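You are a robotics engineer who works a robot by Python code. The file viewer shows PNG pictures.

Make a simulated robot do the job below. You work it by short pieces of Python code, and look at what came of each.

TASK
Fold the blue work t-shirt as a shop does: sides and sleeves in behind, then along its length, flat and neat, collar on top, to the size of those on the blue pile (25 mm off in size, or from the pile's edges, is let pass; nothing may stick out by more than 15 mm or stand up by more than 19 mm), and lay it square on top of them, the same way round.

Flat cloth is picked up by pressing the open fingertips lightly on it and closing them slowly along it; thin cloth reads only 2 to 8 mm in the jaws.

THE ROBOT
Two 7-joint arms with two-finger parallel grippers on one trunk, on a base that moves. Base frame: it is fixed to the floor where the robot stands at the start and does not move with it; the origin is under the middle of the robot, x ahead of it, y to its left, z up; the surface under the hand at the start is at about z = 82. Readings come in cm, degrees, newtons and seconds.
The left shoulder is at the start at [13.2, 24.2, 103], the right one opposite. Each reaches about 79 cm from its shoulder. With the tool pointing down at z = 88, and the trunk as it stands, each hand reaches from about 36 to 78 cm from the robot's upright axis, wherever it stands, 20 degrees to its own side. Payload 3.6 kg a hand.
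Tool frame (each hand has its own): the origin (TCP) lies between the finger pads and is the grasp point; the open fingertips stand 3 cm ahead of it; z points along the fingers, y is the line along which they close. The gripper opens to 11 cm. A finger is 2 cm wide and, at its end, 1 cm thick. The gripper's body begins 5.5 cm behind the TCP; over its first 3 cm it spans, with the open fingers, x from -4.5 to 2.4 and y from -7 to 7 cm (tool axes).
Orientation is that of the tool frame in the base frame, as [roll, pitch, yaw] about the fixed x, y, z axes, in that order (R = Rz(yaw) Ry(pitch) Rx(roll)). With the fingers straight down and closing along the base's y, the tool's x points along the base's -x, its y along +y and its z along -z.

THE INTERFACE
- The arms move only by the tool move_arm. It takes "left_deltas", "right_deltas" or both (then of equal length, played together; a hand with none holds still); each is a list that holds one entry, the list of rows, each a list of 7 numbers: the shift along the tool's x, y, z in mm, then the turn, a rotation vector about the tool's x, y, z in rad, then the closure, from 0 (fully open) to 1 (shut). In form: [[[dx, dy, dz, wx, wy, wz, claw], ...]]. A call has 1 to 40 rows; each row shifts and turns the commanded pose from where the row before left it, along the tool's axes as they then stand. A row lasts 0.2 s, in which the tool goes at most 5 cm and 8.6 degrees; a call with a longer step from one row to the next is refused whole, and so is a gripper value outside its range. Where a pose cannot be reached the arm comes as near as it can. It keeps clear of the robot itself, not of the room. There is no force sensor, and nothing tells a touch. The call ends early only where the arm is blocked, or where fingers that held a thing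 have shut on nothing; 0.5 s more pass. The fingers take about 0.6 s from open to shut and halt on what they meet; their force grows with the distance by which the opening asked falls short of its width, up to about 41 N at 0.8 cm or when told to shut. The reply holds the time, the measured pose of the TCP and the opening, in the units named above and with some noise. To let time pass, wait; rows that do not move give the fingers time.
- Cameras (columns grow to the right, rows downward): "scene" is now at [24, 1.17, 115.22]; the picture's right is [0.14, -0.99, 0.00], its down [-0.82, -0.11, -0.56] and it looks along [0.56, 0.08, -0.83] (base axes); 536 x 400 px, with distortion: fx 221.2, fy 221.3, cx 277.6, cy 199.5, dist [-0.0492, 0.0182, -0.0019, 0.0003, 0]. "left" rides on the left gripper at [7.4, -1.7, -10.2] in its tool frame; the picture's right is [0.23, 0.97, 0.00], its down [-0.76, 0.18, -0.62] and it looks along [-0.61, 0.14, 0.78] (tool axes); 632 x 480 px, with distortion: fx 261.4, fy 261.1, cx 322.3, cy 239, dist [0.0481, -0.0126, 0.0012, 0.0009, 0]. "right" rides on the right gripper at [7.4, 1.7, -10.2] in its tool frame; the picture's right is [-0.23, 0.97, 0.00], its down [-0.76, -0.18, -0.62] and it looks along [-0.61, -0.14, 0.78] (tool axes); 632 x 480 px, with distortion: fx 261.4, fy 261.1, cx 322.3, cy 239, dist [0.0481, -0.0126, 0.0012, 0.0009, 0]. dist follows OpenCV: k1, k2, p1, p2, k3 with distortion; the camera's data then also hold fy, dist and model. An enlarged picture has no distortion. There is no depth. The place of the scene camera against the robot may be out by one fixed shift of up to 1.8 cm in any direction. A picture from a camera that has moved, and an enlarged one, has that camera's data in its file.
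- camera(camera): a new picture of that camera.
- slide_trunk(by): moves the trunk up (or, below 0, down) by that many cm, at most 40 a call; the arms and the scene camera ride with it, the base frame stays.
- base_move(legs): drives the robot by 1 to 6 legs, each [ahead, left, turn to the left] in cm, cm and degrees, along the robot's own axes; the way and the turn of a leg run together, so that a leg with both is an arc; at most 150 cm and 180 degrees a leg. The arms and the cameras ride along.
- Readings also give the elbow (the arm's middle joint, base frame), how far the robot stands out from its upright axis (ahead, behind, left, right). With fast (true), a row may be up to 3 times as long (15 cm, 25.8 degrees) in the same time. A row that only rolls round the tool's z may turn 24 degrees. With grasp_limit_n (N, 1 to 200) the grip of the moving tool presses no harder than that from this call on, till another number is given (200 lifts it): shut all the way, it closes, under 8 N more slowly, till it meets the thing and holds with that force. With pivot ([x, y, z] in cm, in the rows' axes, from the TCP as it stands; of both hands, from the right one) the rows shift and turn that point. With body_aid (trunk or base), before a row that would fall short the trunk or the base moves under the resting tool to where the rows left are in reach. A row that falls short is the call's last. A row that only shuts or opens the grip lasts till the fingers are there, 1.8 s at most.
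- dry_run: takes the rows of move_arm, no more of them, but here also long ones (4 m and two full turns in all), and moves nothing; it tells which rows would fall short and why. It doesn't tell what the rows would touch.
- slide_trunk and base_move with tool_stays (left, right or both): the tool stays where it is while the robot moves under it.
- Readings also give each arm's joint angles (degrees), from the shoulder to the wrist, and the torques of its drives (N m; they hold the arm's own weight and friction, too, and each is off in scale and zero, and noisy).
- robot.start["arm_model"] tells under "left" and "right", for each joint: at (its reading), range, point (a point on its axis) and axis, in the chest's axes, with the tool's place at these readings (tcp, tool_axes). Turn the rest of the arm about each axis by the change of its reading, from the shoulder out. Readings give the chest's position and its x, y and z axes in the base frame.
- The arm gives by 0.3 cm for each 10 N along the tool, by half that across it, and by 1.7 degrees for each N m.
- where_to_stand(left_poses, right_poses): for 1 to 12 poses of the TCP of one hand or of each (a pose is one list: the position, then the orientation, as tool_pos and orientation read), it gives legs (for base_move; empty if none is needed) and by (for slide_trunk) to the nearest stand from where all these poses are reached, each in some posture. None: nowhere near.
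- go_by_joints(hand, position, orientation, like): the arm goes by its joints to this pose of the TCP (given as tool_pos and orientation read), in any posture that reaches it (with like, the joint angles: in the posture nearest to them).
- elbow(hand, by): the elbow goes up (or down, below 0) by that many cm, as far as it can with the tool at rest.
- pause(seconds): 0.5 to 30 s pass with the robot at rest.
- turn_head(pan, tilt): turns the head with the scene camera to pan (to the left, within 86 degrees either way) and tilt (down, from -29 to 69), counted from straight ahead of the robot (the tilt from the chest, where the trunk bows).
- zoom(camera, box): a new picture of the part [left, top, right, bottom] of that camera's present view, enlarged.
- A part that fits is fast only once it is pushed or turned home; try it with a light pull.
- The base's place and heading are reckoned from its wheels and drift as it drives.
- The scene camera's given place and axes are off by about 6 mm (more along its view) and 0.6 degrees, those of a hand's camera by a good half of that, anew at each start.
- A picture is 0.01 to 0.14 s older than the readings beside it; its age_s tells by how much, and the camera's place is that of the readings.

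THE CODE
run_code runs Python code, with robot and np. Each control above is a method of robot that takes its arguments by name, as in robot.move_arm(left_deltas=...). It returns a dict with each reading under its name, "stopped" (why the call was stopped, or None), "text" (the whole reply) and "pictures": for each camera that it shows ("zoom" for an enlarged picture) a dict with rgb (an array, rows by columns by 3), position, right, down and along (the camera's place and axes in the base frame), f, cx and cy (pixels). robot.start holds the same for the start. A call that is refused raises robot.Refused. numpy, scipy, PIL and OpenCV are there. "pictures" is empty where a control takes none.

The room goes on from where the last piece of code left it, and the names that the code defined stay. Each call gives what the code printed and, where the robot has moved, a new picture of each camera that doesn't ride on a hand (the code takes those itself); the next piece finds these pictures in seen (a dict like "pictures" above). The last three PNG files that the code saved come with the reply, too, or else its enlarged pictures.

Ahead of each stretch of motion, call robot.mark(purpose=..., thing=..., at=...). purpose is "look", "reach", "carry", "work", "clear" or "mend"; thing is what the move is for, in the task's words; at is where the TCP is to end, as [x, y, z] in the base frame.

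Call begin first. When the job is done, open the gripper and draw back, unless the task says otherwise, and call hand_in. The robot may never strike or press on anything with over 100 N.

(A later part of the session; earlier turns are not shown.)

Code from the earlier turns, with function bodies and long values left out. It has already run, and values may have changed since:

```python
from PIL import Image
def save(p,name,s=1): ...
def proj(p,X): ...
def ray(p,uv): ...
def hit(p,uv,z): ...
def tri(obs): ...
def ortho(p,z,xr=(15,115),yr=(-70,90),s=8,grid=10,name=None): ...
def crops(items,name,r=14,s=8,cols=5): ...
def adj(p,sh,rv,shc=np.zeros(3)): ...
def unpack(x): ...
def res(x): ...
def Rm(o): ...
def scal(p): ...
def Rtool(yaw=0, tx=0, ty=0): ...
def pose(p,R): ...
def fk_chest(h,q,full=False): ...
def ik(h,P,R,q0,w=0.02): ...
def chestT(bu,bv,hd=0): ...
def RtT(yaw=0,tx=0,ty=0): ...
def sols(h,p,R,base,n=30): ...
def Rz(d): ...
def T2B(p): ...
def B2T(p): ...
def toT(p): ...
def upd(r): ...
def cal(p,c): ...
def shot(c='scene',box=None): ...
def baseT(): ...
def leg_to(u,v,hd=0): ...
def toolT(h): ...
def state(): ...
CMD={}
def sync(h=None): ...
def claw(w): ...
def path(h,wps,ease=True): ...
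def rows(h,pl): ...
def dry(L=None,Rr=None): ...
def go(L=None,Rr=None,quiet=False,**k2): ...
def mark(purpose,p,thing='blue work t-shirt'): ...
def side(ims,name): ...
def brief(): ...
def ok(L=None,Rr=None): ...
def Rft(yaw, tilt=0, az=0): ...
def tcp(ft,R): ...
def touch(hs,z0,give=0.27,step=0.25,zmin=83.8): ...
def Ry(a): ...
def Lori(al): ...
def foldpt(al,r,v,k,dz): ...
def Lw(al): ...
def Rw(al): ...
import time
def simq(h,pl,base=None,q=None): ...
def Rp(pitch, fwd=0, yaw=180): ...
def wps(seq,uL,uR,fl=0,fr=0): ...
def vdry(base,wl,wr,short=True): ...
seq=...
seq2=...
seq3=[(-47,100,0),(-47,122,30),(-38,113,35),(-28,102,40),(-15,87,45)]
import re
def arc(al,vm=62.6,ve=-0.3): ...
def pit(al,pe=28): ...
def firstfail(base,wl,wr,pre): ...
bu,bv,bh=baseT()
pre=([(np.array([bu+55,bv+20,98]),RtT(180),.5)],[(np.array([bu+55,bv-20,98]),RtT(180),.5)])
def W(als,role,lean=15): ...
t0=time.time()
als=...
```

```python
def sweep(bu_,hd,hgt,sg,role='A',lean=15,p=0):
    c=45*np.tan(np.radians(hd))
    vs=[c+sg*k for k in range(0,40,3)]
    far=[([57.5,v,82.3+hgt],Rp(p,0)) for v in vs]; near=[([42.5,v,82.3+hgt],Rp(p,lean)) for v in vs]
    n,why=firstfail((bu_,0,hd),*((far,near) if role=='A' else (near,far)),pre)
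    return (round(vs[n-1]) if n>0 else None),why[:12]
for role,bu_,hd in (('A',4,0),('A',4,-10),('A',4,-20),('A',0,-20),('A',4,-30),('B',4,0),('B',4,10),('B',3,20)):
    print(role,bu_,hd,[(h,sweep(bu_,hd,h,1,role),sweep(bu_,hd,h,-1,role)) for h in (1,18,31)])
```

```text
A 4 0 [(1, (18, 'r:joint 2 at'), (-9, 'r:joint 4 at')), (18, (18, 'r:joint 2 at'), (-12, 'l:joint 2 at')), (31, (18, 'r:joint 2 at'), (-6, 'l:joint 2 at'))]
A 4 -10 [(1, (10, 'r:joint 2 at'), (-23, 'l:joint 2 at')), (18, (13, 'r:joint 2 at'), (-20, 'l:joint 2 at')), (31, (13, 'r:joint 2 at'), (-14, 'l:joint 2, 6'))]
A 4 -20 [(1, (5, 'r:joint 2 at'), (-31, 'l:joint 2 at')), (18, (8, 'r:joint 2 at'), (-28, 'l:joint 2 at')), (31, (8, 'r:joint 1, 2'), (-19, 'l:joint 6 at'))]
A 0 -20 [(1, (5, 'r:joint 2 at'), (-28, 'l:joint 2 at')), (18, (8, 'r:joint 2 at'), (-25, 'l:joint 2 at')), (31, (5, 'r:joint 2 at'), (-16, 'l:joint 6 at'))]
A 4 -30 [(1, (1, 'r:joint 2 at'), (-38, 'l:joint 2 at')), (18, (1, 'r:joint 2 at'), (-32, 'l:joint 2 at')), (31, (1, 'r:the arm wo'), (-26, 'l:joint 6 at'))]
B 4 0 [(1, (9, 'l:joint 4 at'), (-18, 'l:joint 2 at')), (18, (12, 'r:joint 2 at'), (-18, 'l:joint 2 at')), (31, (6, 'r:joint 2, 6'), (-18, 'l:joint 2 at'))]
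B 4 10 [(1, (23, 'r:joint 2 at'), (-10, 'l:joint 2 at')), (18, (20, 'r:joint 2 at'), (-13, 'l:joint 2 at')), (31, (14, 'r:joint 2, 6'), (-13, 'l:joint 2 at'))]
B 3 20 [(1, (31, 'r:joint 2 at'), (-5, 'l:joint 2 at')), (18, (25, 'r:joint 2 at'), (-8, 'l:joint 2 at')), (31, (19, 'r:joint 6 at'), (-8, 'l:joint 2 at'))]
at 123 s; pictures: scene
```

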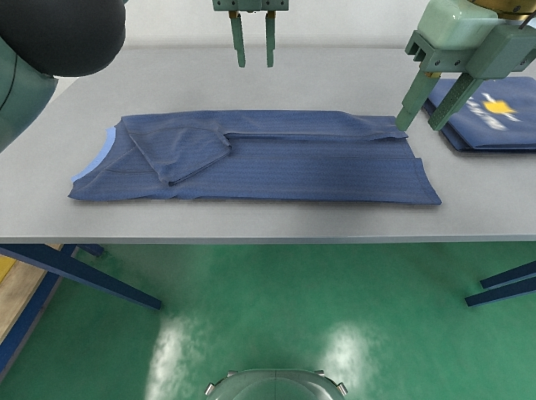

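```python
mark('look',[59,30,99],'room beside the table')
upd(robot.turn_head(pan=52,tilt=36))
s=shot(); save(s,'s.png',2); SL=s
ortho(s,90,xr=(-20,110),yr=(40,170),s=6,grid=10,name='o0.png')
```

```text
at 125 s; pictures: scene, s.png, o0.png
```

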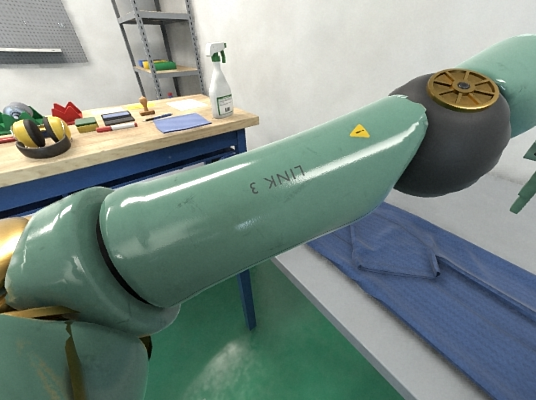

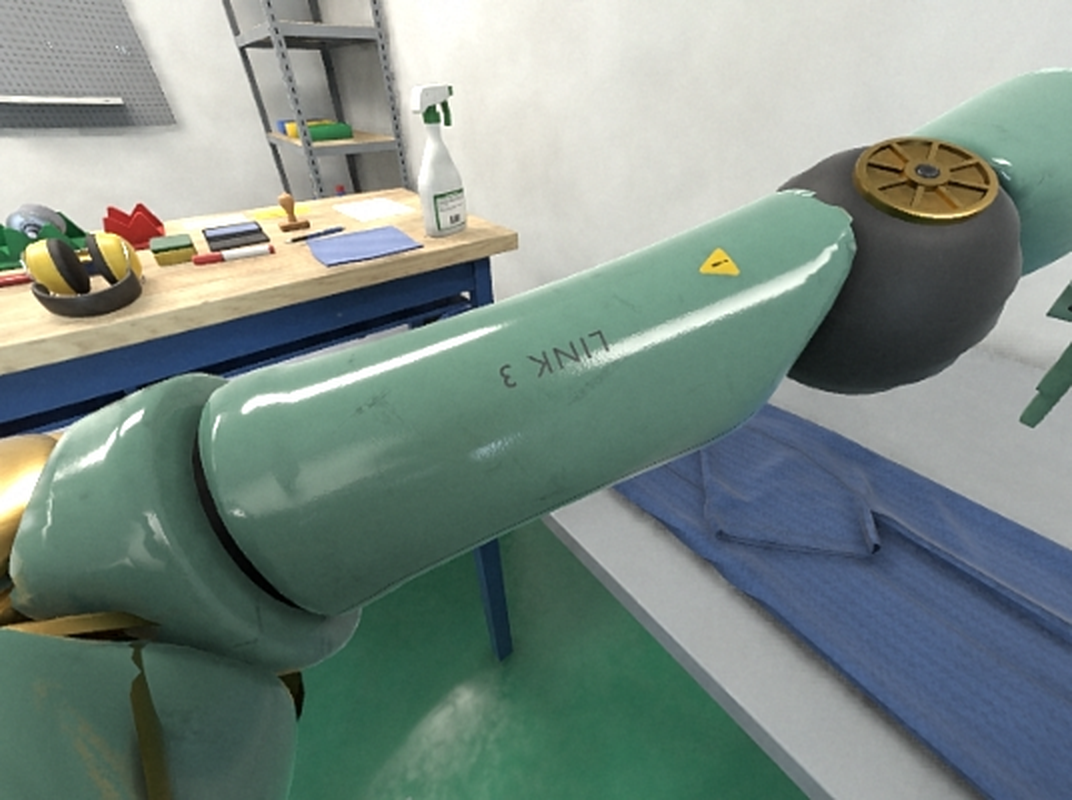

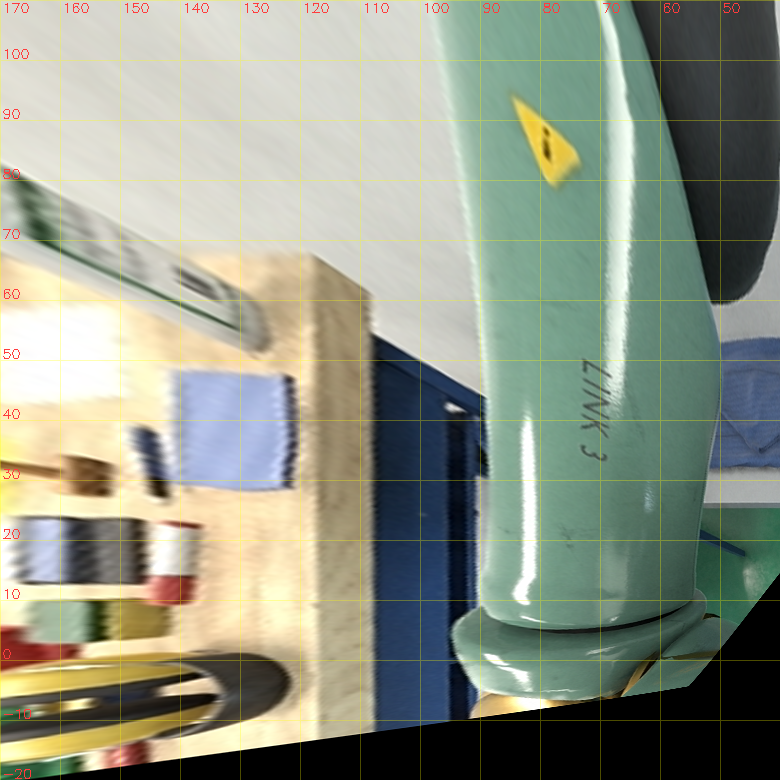

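```python
mark('reach',[57.5,63.7,85])
upd(robot.turn_head(pan=0,tilt=56))
r=upd(robot.base_move(legs=[leg_to(3.5,47.5,0)])); state(); sync()
s=shot(); save(s,'s.png',2)
z=shot('scene',[90,100,300,290]); ortho(z,82.4,xr=(32,70),yr=(44,74),s=24,grid=2,name='o0.png')
l=shot('left'); rr=shot('right'); side([l['rgb'],rr['rgb']],'h.png')
```

```text
left [71.24 51.6  98.95] z [-0. -0. -1.] x [ 1.    0.01 -0.  ] w 3.99 q [125.7, -12.7, -106.1, 15.0, -111.2, 126.9, -17.1] tq [25.07, 2.41, 1.73, -1.45]
right [53.24 27.42 98.05] z [ 0.04  0.03 -1.  ] x [1.   0.09 0.04] w 4.01 q [127.3, 47.7, -87.0, 111.3, -114.7, 121.7, 18.7] tq [11.91, -0.57, 6.46, -1.2]
base [ 3.13 47.41  0.2 ] chest [ 14.69  47.47 103.59] [0.9163, -0.2485, -0.3141] trunk [-14.9, 61.4] stopped None t 129.4
at 129 s; pictures: scene, s.png, o0.png, h.png
```

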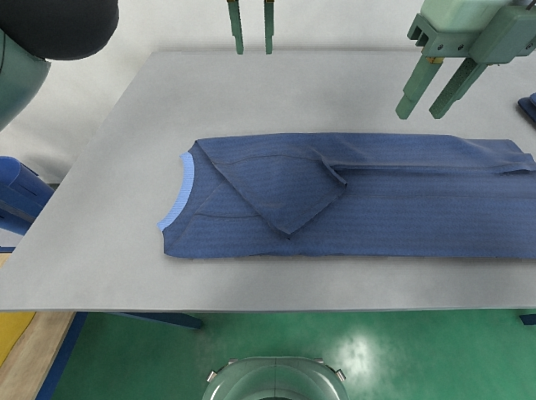

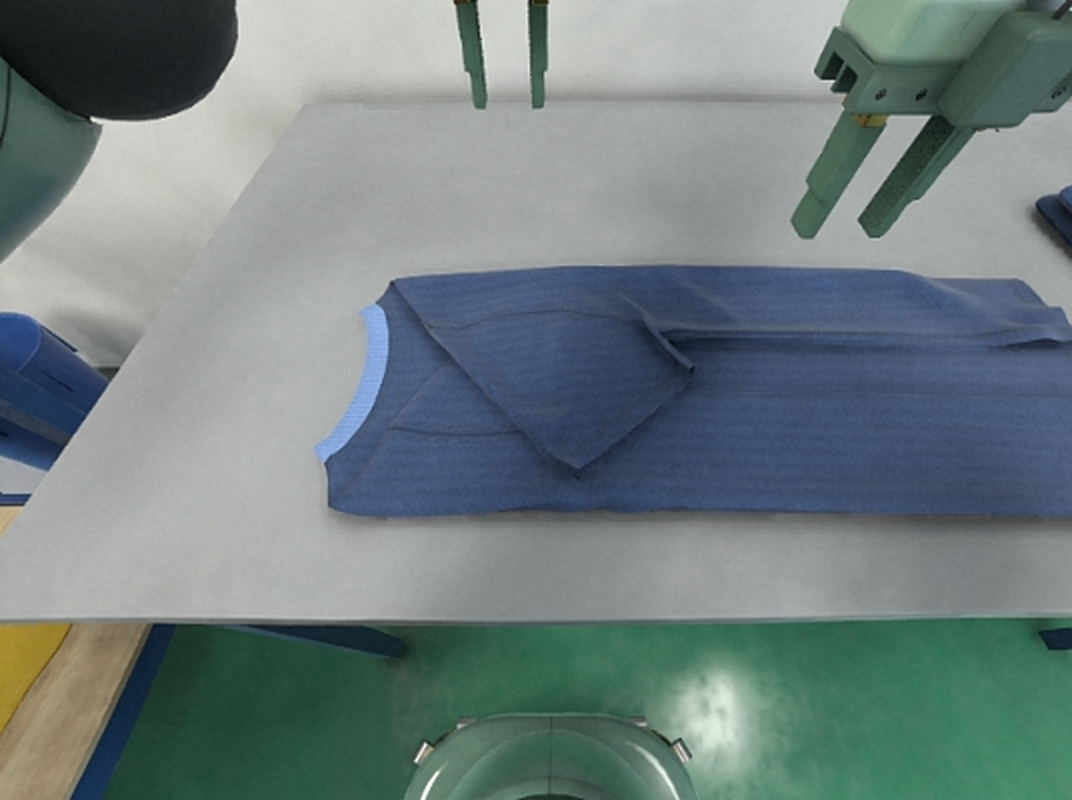

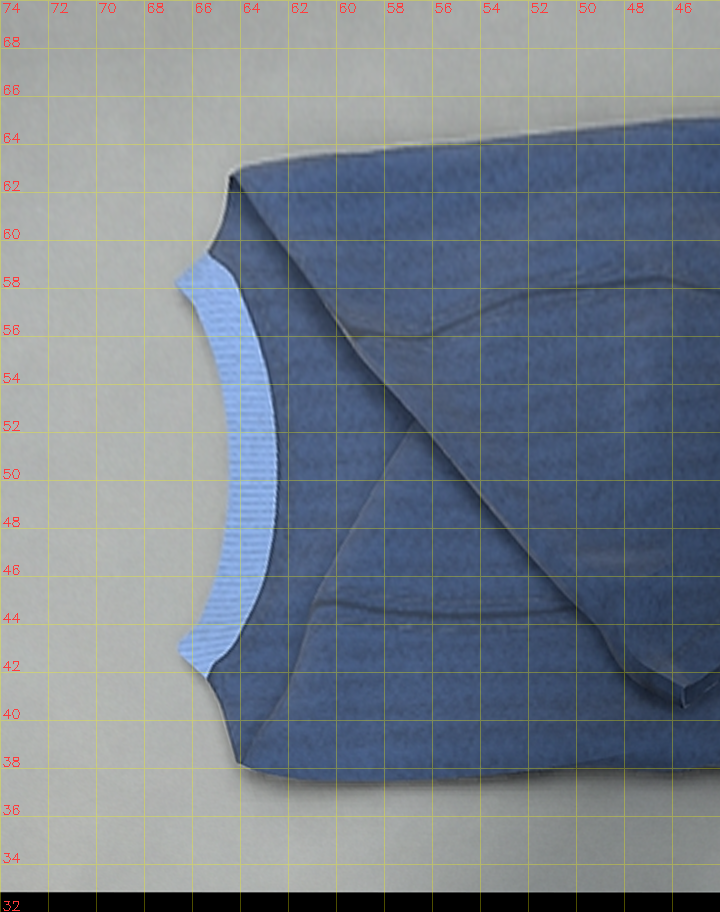

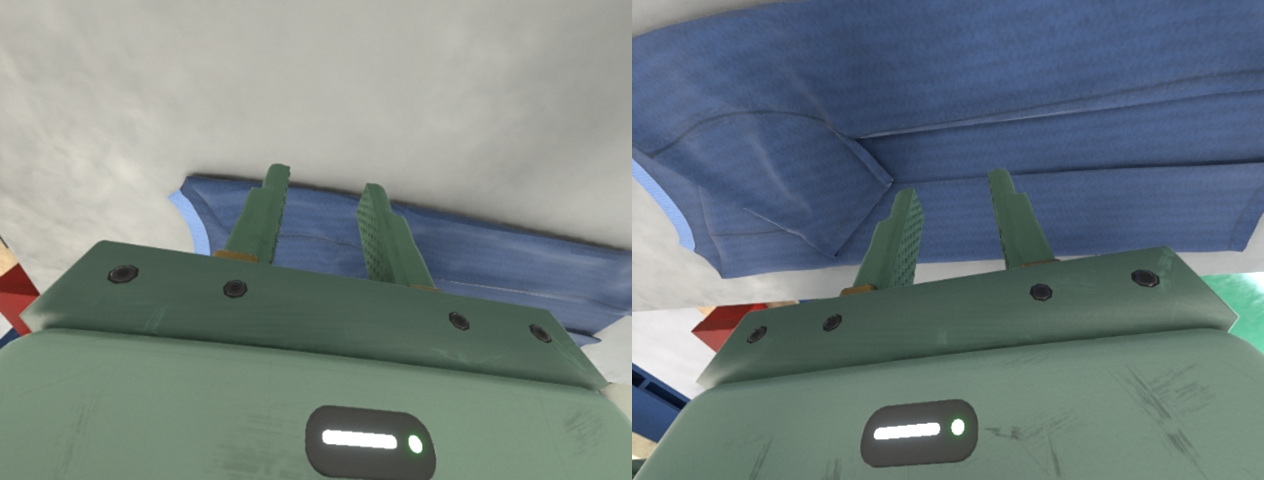

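```python
RF=Rp(0,0); RN=Rp(0,10)
L=path('left',[(11,[59.5,62.5,92],RF,claw(3.3)),(5,tcp([58.2,63.9,84.0],RF),RF,claw(3.3))])
Rr=path('right',[(11,[42.5,59,93],RN,claw(3.3)),(5,tcp([43.1,63.9,83.8],RN),RN,claw(3.3))])
dry(L,Rr); assert ok(L,Rr); go(L,Rr)
l=shot('left'); rr=shot('right'); side([l['rgb'],rr['rgb']],'h.png')
side([ortho(l,82.4,xr=(48,68),yr=(54,74),s=30,grid=2),ortho(rr,82.4,xr=(33,53),yr=(54,74),s=30,grid=2)],'o0.png')
```

```text
left_deltas 16 max step 21.8 0.0
right_deltas 16 max step 43.8 0.9
every row is in reach
left [58.18 63.92 87.03] z [ 0. -0. -1.] x [1. 0. 0.] w 3.4 q [120.2, 37.0, -100.2, 101.5, -113.3, 102.9, 31.0] tq [21.26, 0.14, 6.71, -0.21]
right [42.5  64.01 86.76] z [ 0.17 -0.   -0.99] x [0.99 0.   0.17] w 3.4 q [114.7, -17.9, -90.1, 89.8, -129.4, 111.2, 71.5] tq [11.22, 2.38, 6.97, 0.09]
base [ 3.12 47.39  0.2 ] chest [ 14.68  47.52 103.6 ] [0.9163, -0.2486, -0.314] trunk [-14.9, 61.4] stopped None t 133.1
left meas-cmd [-0.02  0.02  0.03] [-0.1  0.   0. ]
right meas-cmd [-0.07  0.11  0.01] [-0.3   0.1   0.05]
at 133 s; pictures: scene, h.png, o0.png
```

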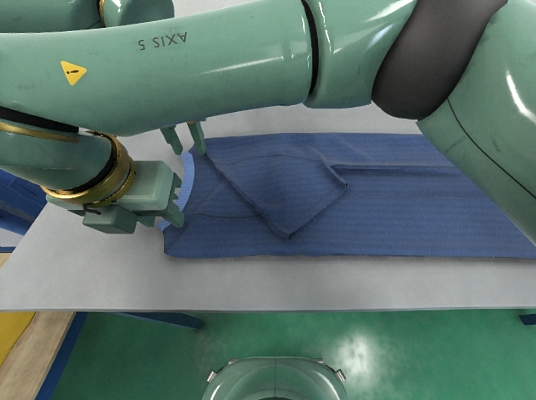

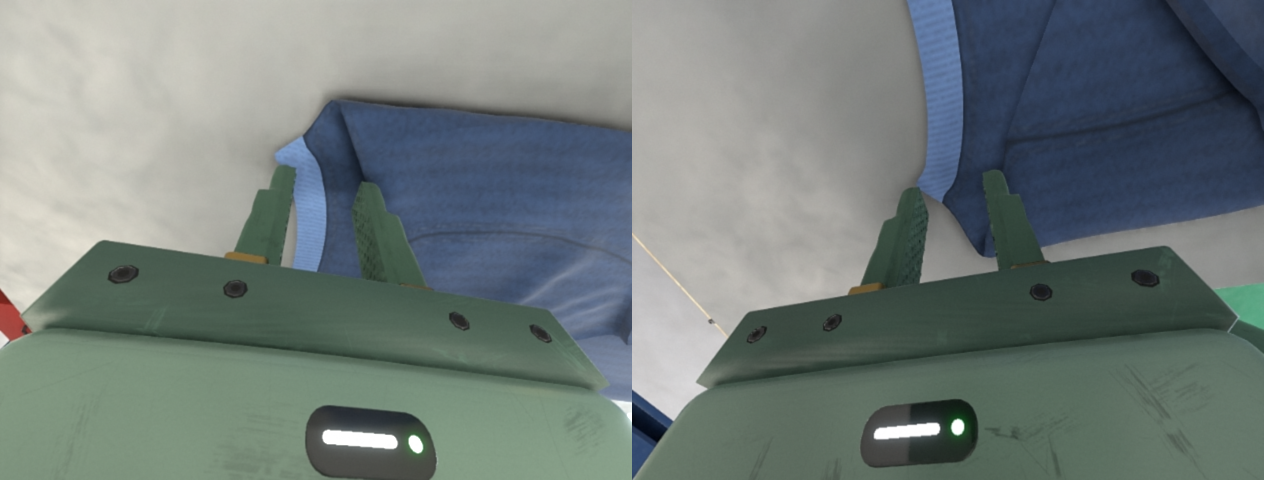

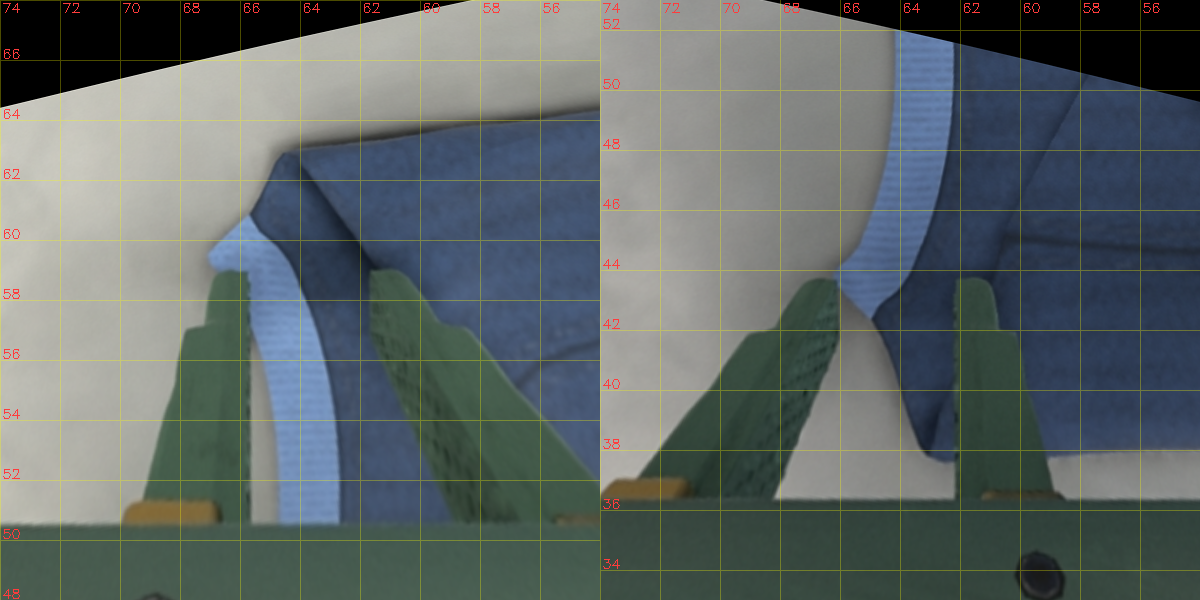

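```python
a=tcp([59.5,64.1,82.3],RF); b=tcp([43.9,63.3,82],RN)
touch({'left':(a[0],a[1]),'right':(b[0],b[1])},{'left':85.2,'right':84.8},give=0.22,step=0.22)
l=shot('left',[200,120,450,300]); rr=shot('right',[200,120,450,300]); h1=np.hstack([l['rgb'],rr['rgb']])
mark('work',[59.5,62.6,85])
pL=CMD['left'][0].copy(); pR=CMD['right'][0].copy()
L=path('left',[(8,pL+[0,-1.5,0],None,claw(0.3))],ease=False); Rr=path('right',[(8,pR+[0,-1.5,0],None,claw(0.3))],ease=False)
L.append((L[-1][0],L[-1][1],1.0)); Rr.append((Rr[-1][0],Rr[-1][1],1.0))
go(L,Rr,quiet=True); brief()
l=shot('left',[200,120,450,300]); rr=shot('right',[200,120,450,300]); Image.fromarray(np.vstack([h1,np.hstack([l['rgb'],rr['rgb']])])).save('h.png')
```

```text
l z=85.44 cmd=85.20 w=3.11 tq=[19.18, 0.61, 5.5, -0.34, -0.17, 0.14] | r z=85.04 cmd=84.80 w=3.11 tq=[10.45, 0.59, 4.29, -0.4, -0.05, 0.0]
l z=85.44 cmd=85.20 w=0.0 tq=[18.5, -1.19, 5.31, -0.41, 0.05, 0.07] | r z=85.04 cmd=84.80 w=0.0 tq=[9.34, 1.37, 4.34, 0.11, 0.23, 0.3]
at 137 s; pictures: scene, h.png
```

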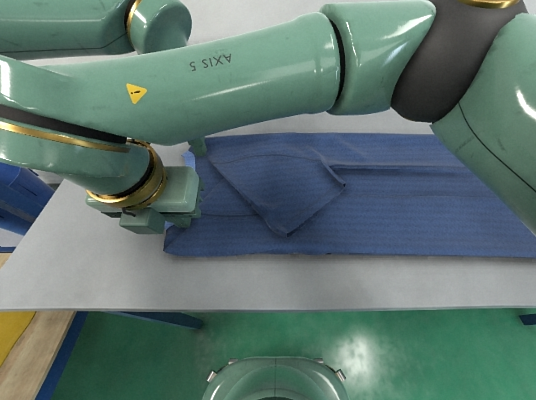

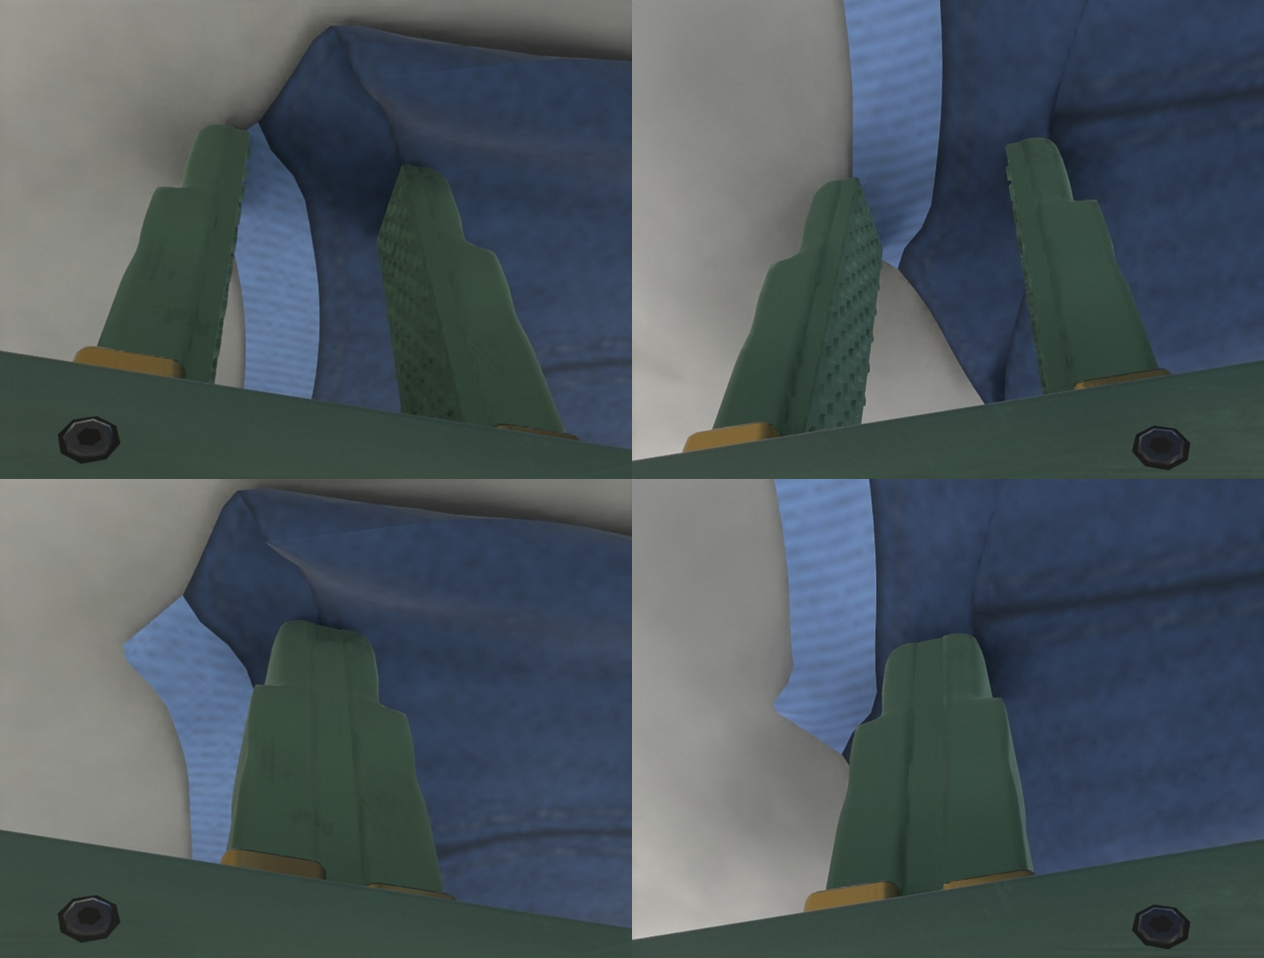

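```python
mark('mend',[60.2,63,85])
RF=Rp(4,0); RN=Rp(4,7)
a=tcp([60.3,63.0,82.3],RF); b=tcp([42.7,62.3,82],RN)
pL=CMD['left'][0].copy(); pR=CMD['right'][0].copy()
L=path('left',[(2,pL+[0,0,1.8],None,1.0),(4,[a[0],a[1],87.2],RF,claw(3.9))]); Rr=path('right',[(2,pR+[0,0,1.8],None,1.0),(4,[b[0],b[1],86.8],RN,claw(3.9))])
assert ok(L,Rr); go(L,Rr,quiet=True); brief()
touch({'left':(a[0],a[1]),'right':(b[0],b[1])},{'left':85.1,'right':84.7},give=0.3,step=0.2)
l=shot('left',[200,120,450,300]); rr=shot('right',[200,120,450,300]); h1=np.hstack([l['rgb'],rr['rgb']])
pL=CMD['left'][0].copy(); pR=CMD['right'][0].copy()
L=path('left',[(4,pL+[0,-0.8,-0.03],None,claw(2.3))],ease=False); Rr=path('right',[(4,pR+[0,-0.8,-0.03],None,claw(2.3))],ease=False)
go(L,Rr,quiet=True); brief()
l=shot('left',[200,120,450,300]); rr=shot('right',[200,120,450,300]); Image.fromarray(np.vstack([h1,np.hstack([l['rgb'],rr['rgb']])])).save('h.png')
```

```text
l z=87.18 cmd=87.20 w=3.91 tq=[22.37, -0.99, 7.05, -0.15, 0.08, 0.28] | r z=86.83 cmd=86.80 w=3.91 tq=[11.22, 2.94, 6.44, -0.13, -0.21, 0.02]
l z=85.42 cmd=85.10 w=3.91 tq=[16.76, -1.48, 4.58, -0.13, 0.1, 0.05] | r z=85.05 cmd=84.70 w=3.91 tq=[9.25, 0.96, 4.33, 0.52, 0.28, 0.17]
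l z=85.43 cmd=85.07 w=2.31 tq=[16.43, -2.14, 4.84, 0.01, 0.21, 0.09] | r z=85.02 cmd=84.67 w=2.29 tq=[9.63, 1.58, 3.54, -0.28, 0.26, 0.46]
at 141 s; pictures: scene, h.png
```

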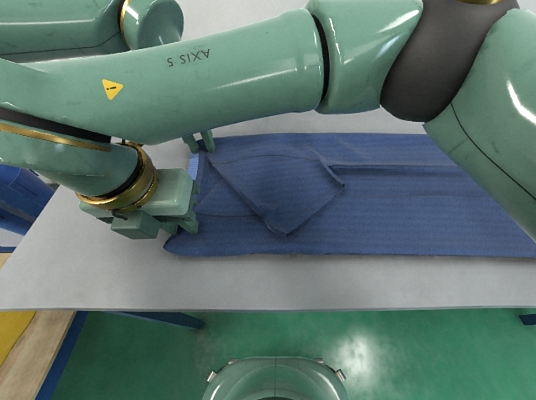

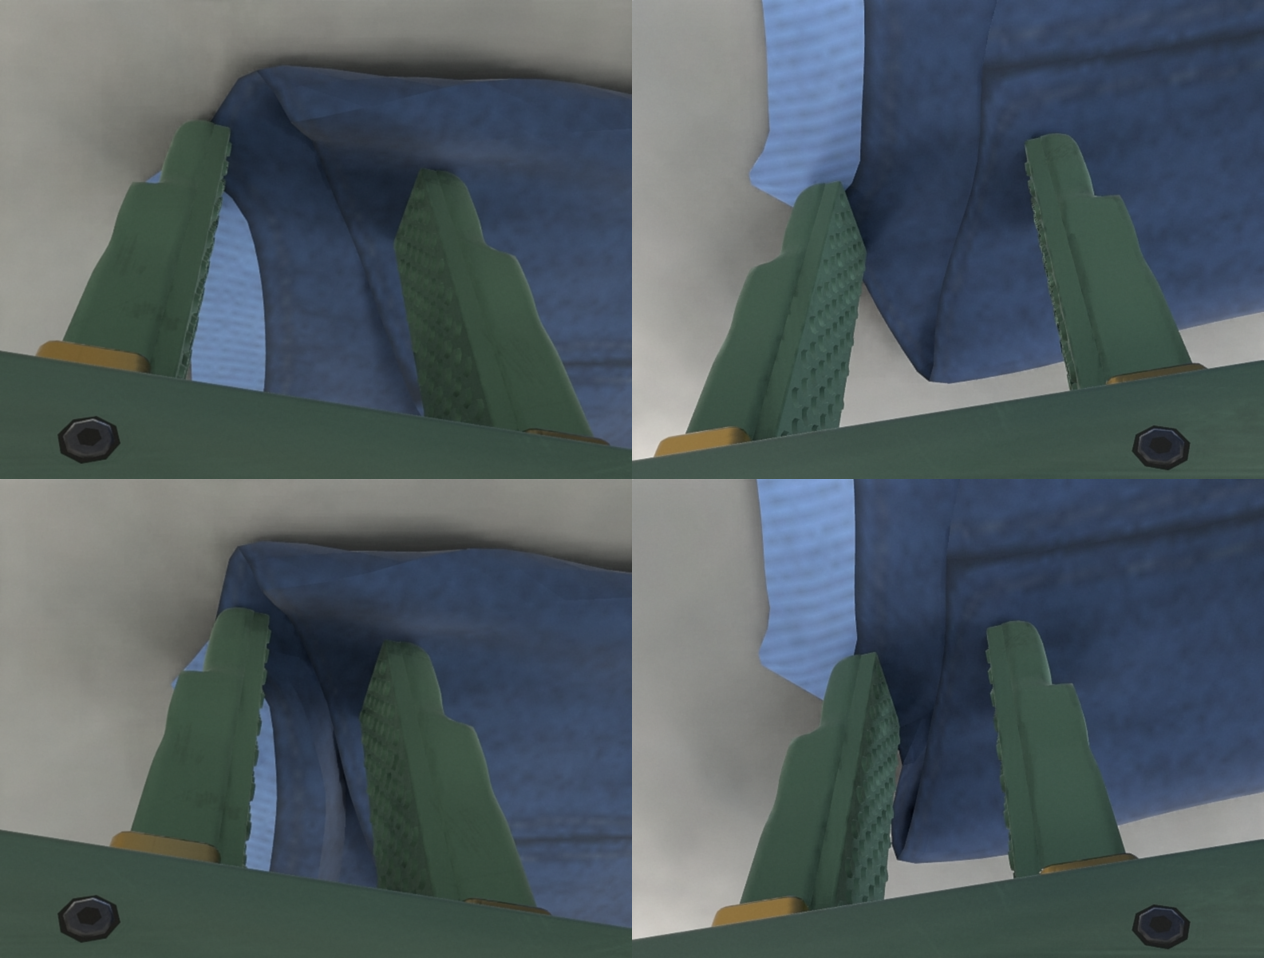

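```python
def ft(h): p,R,c=CMD[h]; return p+3*R[:,2]
RF=Rp(6,0); RN=Rp(6,7)
L=path('left',[(5,tcp(ft('left')+[0,-0.85,-0.03],RF),RF,claw(0.4))],ease=False); Rr=path('right',[(5,tcp(ft('right')+[0,-0.85,-0.03],RN),RN,claw(0.4))],ease=False)
L.append((L[-1][0],L[-1][1],1.0)); Rr.append((Rr[-1][0],Rr[-1][1],1.0))
go(L,Rr,quiet=True); brief(); print(ft('left'),ft('right'))
l=shot('left',[160,40,480,300]); rr=shot('right',[160,40,480,300]); side([l['rgb'],rr['rgb']],'h.png')
```

```text
l z=85.49 cmd=85.03 w=0.34 tq=[16.47, -0.99, 4.32, -0.03, -0.03, 0.01] | r z=85.05 cmd=84.63 w=0.42 tq=[9.13, 1.83, 4.02, -0.03, 0.37, 0.43]
[60.3  61.35 82.05] [42.7  60.65 81.67]
at 147 s; pictures: scene, h.png
```

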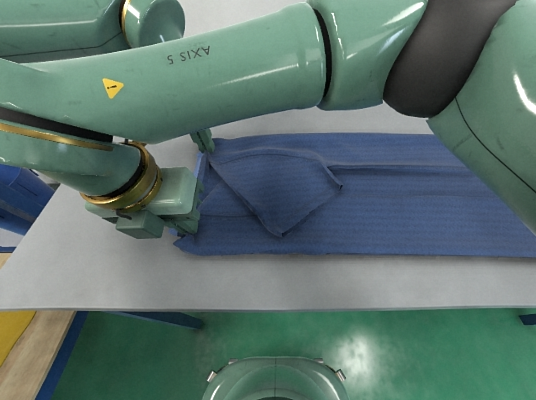

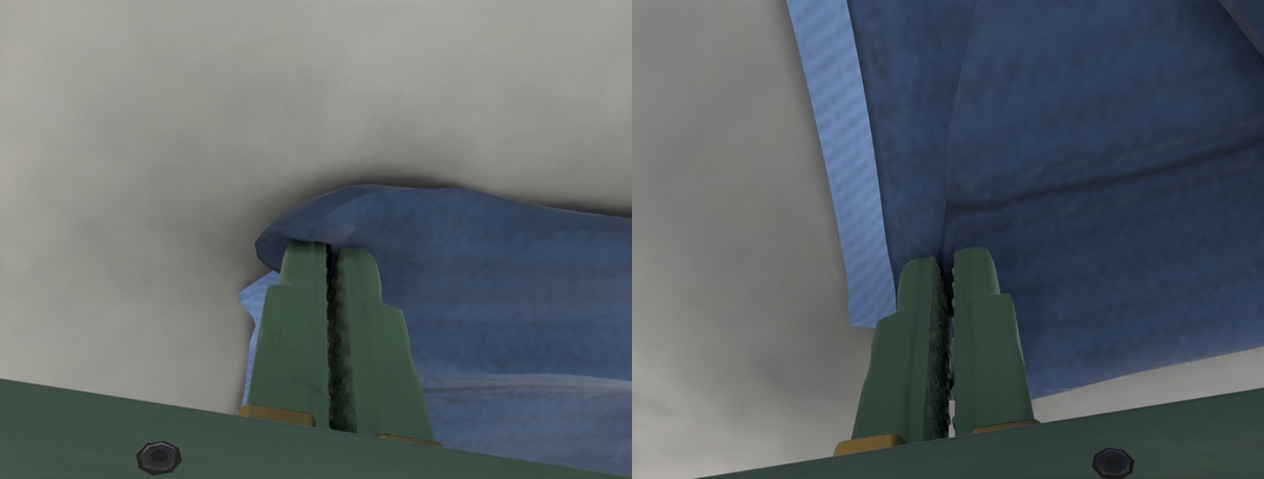

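```python
mark('work',[50,13,86])
def pair(seq,uL=60.3,uR=42.7,lean=7,dL=(0.35,0.2),dR=(-0.35,-0.2)):
    L=path('left',[(n,tcp([uL,v+dL[0],z+dL[1]],Rp(p,0)),Rp(p,0),None) for n,v,z,p in seq])
    Rr=path('right',[(n,tcp([uR,v+dR[0],z+dR[1]],Rp(p,lean)),Rp(p,lean),None) for n,v,z,p in seq])
    return L,Rr
L,Rr=pair([(7,58,92,3),(7,54,105,0),(5,50,112,0),(5,43,112.5,0)])
dry(L,Rr); assert ok(L,Rr)
go(L[:7],Rr[:7],quiet=True); brief()
l=shot('left'); rr=shot('right'); side([l['rgb'],rr['rgb']],'h.png')
Lrest,Rrest=L[7:],Rr[7:]
```

```text
left_deltas 24 max step 20.7 0.4
right_deltas 24 max step 20.7 0.4
left hand would fall short: row 24 (row 24: joint 2 at its end (1 is at the shoulder); short by 1.3 cm and 0.0 degrees; the last pose is in reach with the trunk moved by 5.0 cm; with body_aid the robot looks for a place from which the rows are in reach)
left hand would fall short: row 24 (row 24: joint 2 at its end (1 is at the shoulder); short by 1.3 cm and 0.0 degrees; the last pose is in reach with the trunk moved by 5.0 cm; with body_aid the robot looks for a place from which the rows are in reach)
Traceback (most recent call last):
  File "code59", line 8, in <module>
    dry(L,Rr); assert ok(L,Rr)
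                      ~~^^^^^^
AssertionError
at 147 s; pictures: scene
```

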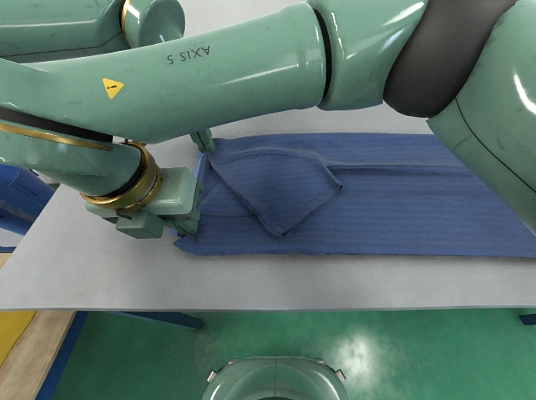

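```python
L,Rr=pair([(7,58,92,4),(7,54,105,4),(5,50,112,6),(4,44.5,112.5,8)])
assert ok(L,Rr)
go(L[:7],Rr[:7],quiet=True); brief()
l=shot('left'); rr=shot('right'); side([l['rgb'],rr['rgb']],'h.png')
Lrest,Rrest=L[7:],Rr[7:]
```

```text
l z=95.28 cmd=95.19 w=0.32 tq=[22.73, -0.57, 6.68, -1.31, 0.02, 0.16] | r z=94.85 cmd=94.77 w=0.38 tq=[12.16, 2.88, 6.58, -1.26, 0.2, 0.22]
at 149 s; pictures: scene, h.png
```

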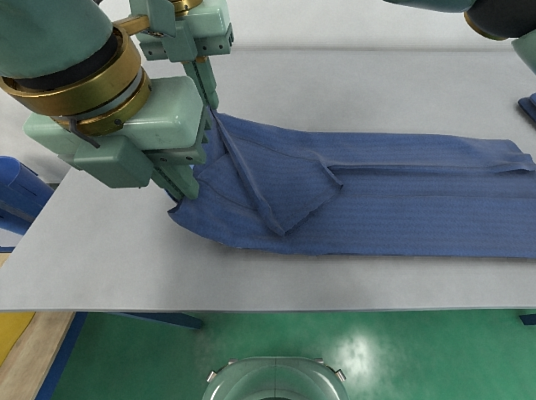

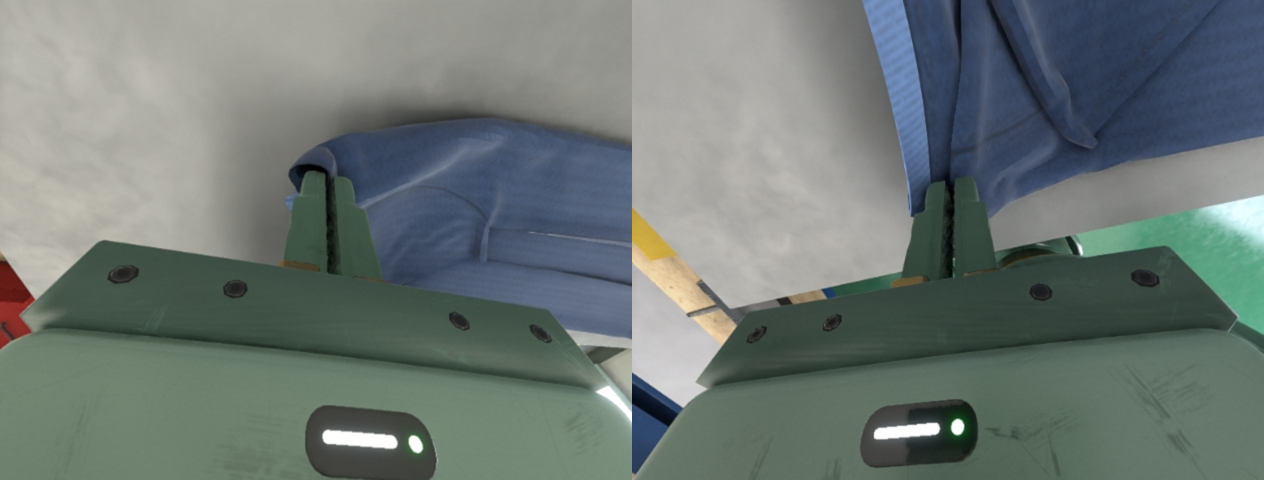

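```python
z=shot('scene',[150,90,370,260]); save(z,'s.png',2)
rr=shot('right',[230,0,530,230]); save(rr,'r.png',1.6)
```

```text
at 149 s; pictures: s.png, r.png
```

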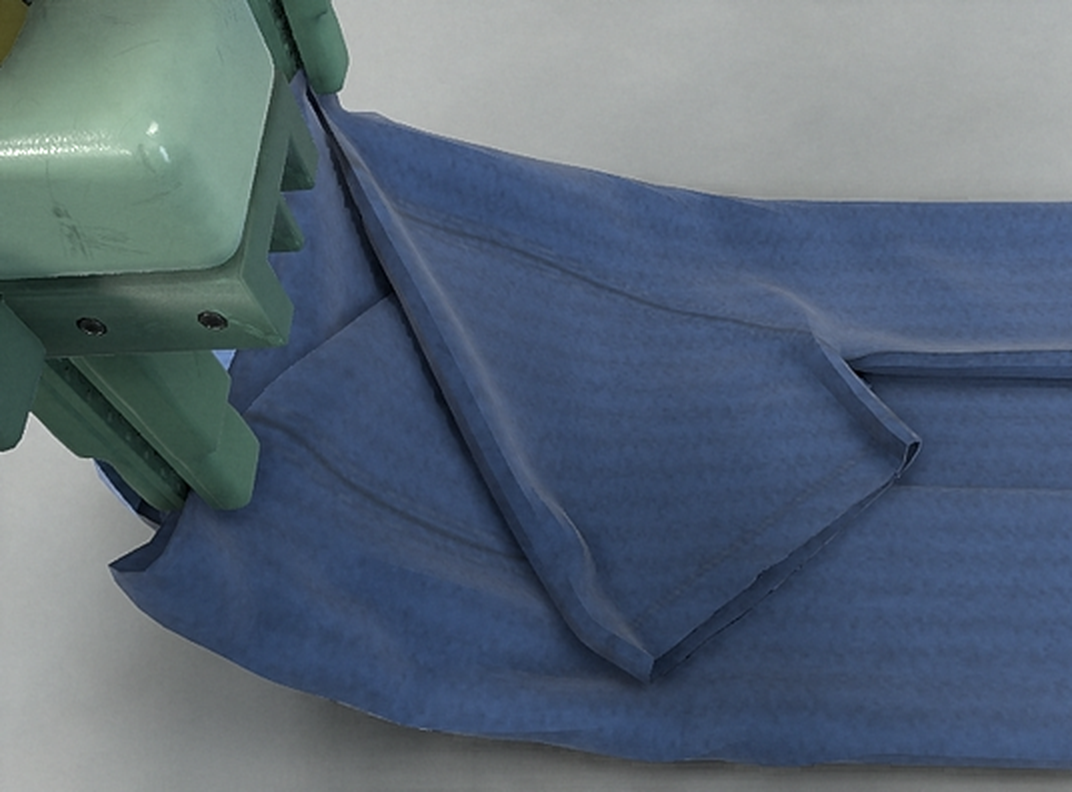

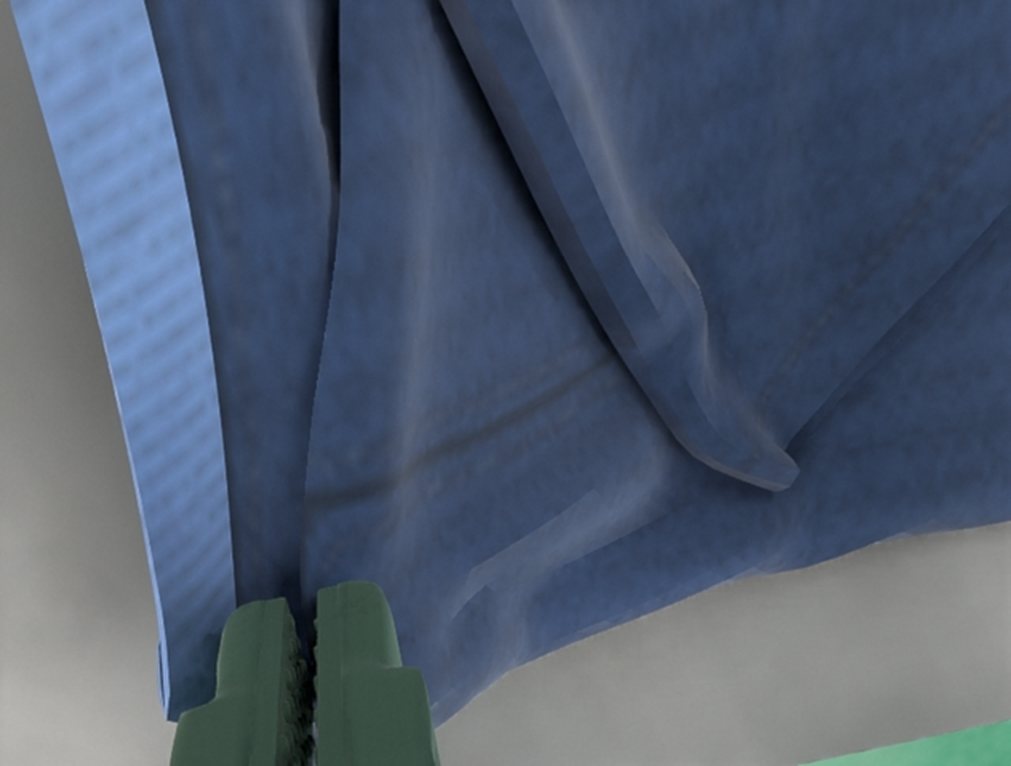

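```python
go(Lrest,Rrest)
l=shot('left'); rr=shot('right'); side([l['rgb'],rr['rgb']],'h.png')
s=shot(); save(s,'s.png',2); ortho(s,82.5,xr=(25,75),yr=(-15,70),s=14,grid=5,name='o0.png')
```

```text
left [ 60.26  45.34 115.6 ] z [ 0.   -0.14 -0.99] x [1. 0. 0.] w 0.32 q [147.2, -6.9, -99.6, 36.1, -100.0, 135.5, -2.1] tq [20.17, 5.98, 3.3, -1.96]
right [ 42.35  44.63 115.31] z [ 0.13 -0.13 -0.98] x [0.99 0.02 0.12] w 0.38 q [154.1, 12.4, -81.2, 93.1, -106.8, 142.8, 31.0] tq [10.59, 2.9, 4.01, -3.98]
base [ 3.12 47.39  0.2 ] chest [ 14.69  47.56 103.58] [0.9162, -0.2486, -0.3142] trunk [-14.9, 61.4] stopped None t 152.7
left meas-cmd [-0.04  0.07 -0.07] [ 0.  -0.2  0. ]
right meas-cmd [0.01 0.06 0.06] [ 0.26 -0.16  0.25]
at 154 s; pictures: scene, h.png, s.png, o0.png
```

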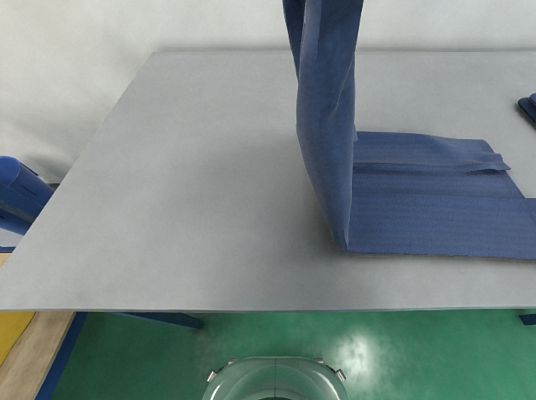

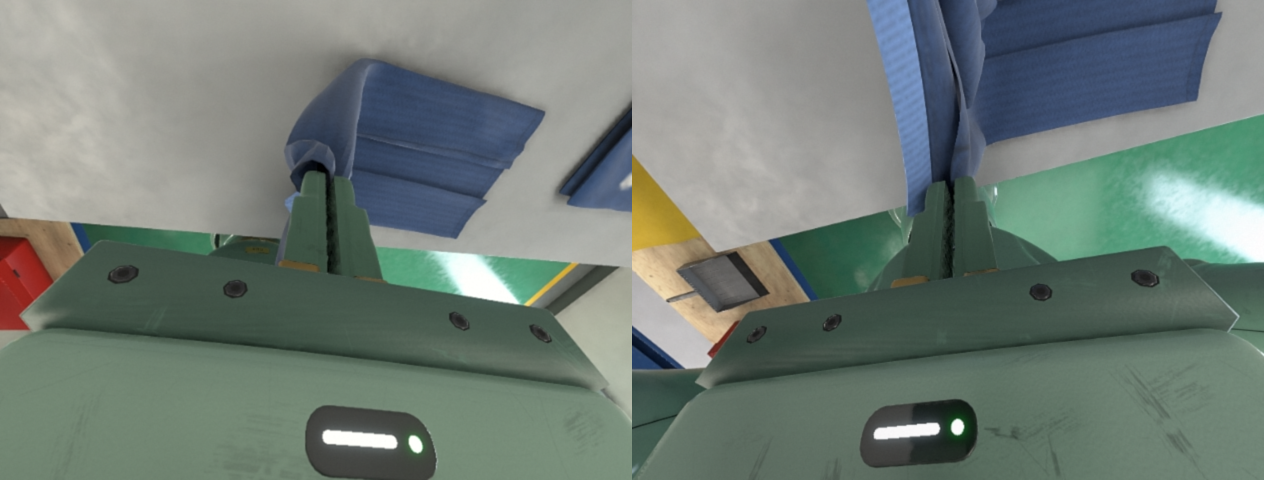

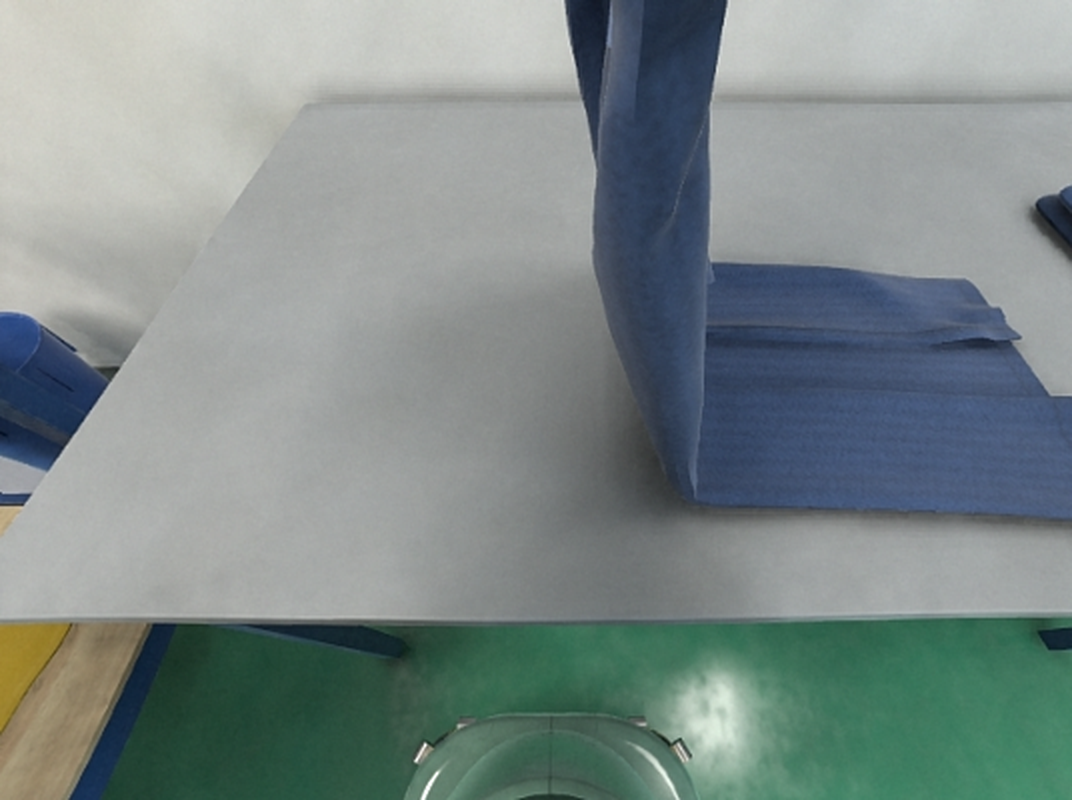

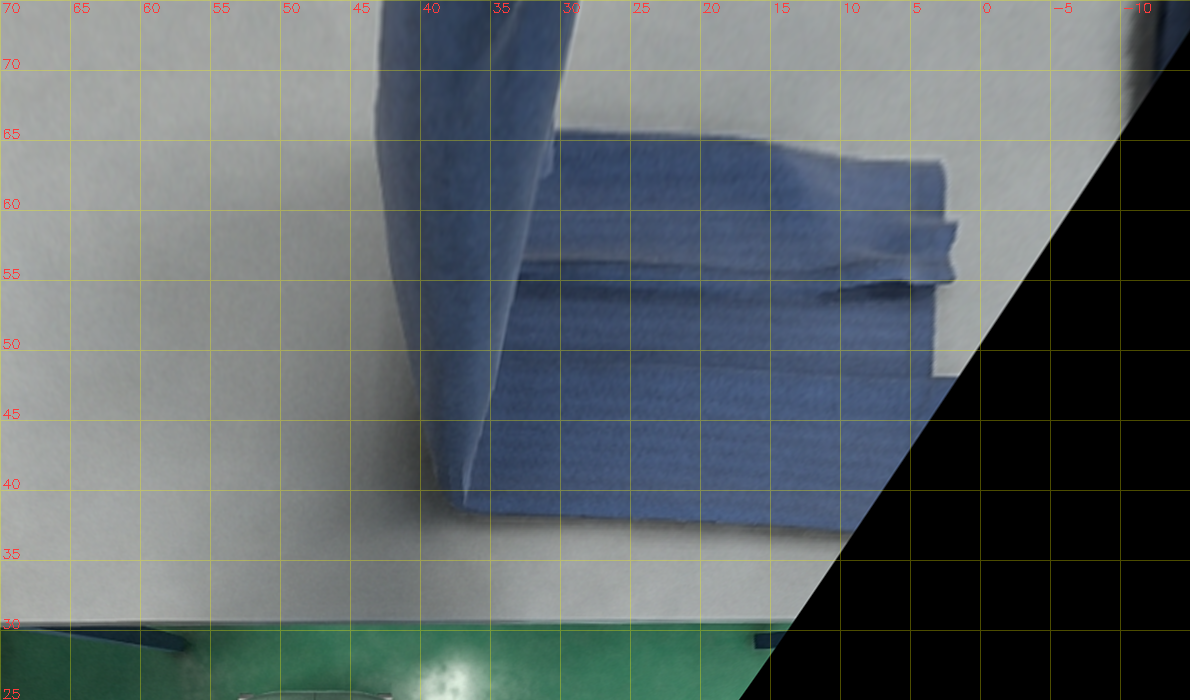

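```python
bu,bv,bh=baseT()
r=upd(robot.base_move(legs=[leg_to(bu,bv-8,bh)])); sync(); print(ft('left'),ft('right'),baseT())
s=shot(); save(s,'s.png',2)
def vd(base,seq):
    bu,bv,bh=baseT(); Q=Rz(bh-base[2])
    def cv(w): return [(np.array([bu,bv,0])+Q@(p-np.array([base[0],base[1],0])),Q@R,1.0) for p,R,c in w]
    wl=[CMD['left']]+[(tcp([u+8.8,v+.1,z+.2],Rp(p,0)),Rp(p,0),1) for u,v,z,p in seq]
    wr=[CMD['right']]+[(tcp([u-8.8,v-.1,z-.2],Rp(p,7)),Rp(p,7),1) for u,v,z,p in seq]
    t=robot.dry_run(left_deltas=[rows('left',cv(wl))],right_deltas=[rows('right',cv(wr))])['text']
    print(base,re.sub(r'; (the last pose|with body_aid|no clear|another)[^)]*','',t))
seq=[(51.5,30,107.5,0),(51.3,22,99.5,-8),(51.2,14,91.5,-16),(51,7.5,85,-22)]
for b in [(4,31,-20),(4,33,-20),(4,35,-25),(4,37,-25),(4,38,-30),(4,40,-30)]: vd(b,seq)
```

```text
[ 60.28  37.03 112.7 ] [ 42.71  36.37 112.33] (np.float64(3.18633516798416), np.float64(39.210509665104674), np.float64(-0.09999999999999787))
(4, 31, -20) left hand would fall short: row 5 (row 5: joint 2 at its end (1 is at the shoulder); short by 1.9 cm and 1.0 degrees)
right hand would fall short: row 1 (row 1: joint 2 at its end (1 is at the shoulder); short by 1.1 cm and 1.0 degrees)
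(4, 33, -20) left hand would fall short: row 5 (row 5: joint 2 at its end (1 is at the shoulder); short by 4.3 cm and 3.0 degrees)
(4, 35, -25) left hand would fall short: row 5 (row 5: joint 2 at its end (1 is at the shoulder); short by 2.8 cm and 2.0 degrees)
(4, 37, -25) left hand would fall short: row 5 (row 5: joint 2 at its end (1 is at the shoulder); short by 5.2 cm and 3.0 degrees)
(4, 38, -30) left hand would fall short: row 5 (row 5: joint 2 at its end (1 is at the shoulder); short by 2.6 cm and 2.0 degrees)
(4, 40, -30) left hand would fall short: row 5 (row 5: joint 2 at its end (1 is at the shoulder); short by 5.1 cm and 3.0 degrees)
at 157 s; pictures: scene, s.png
```

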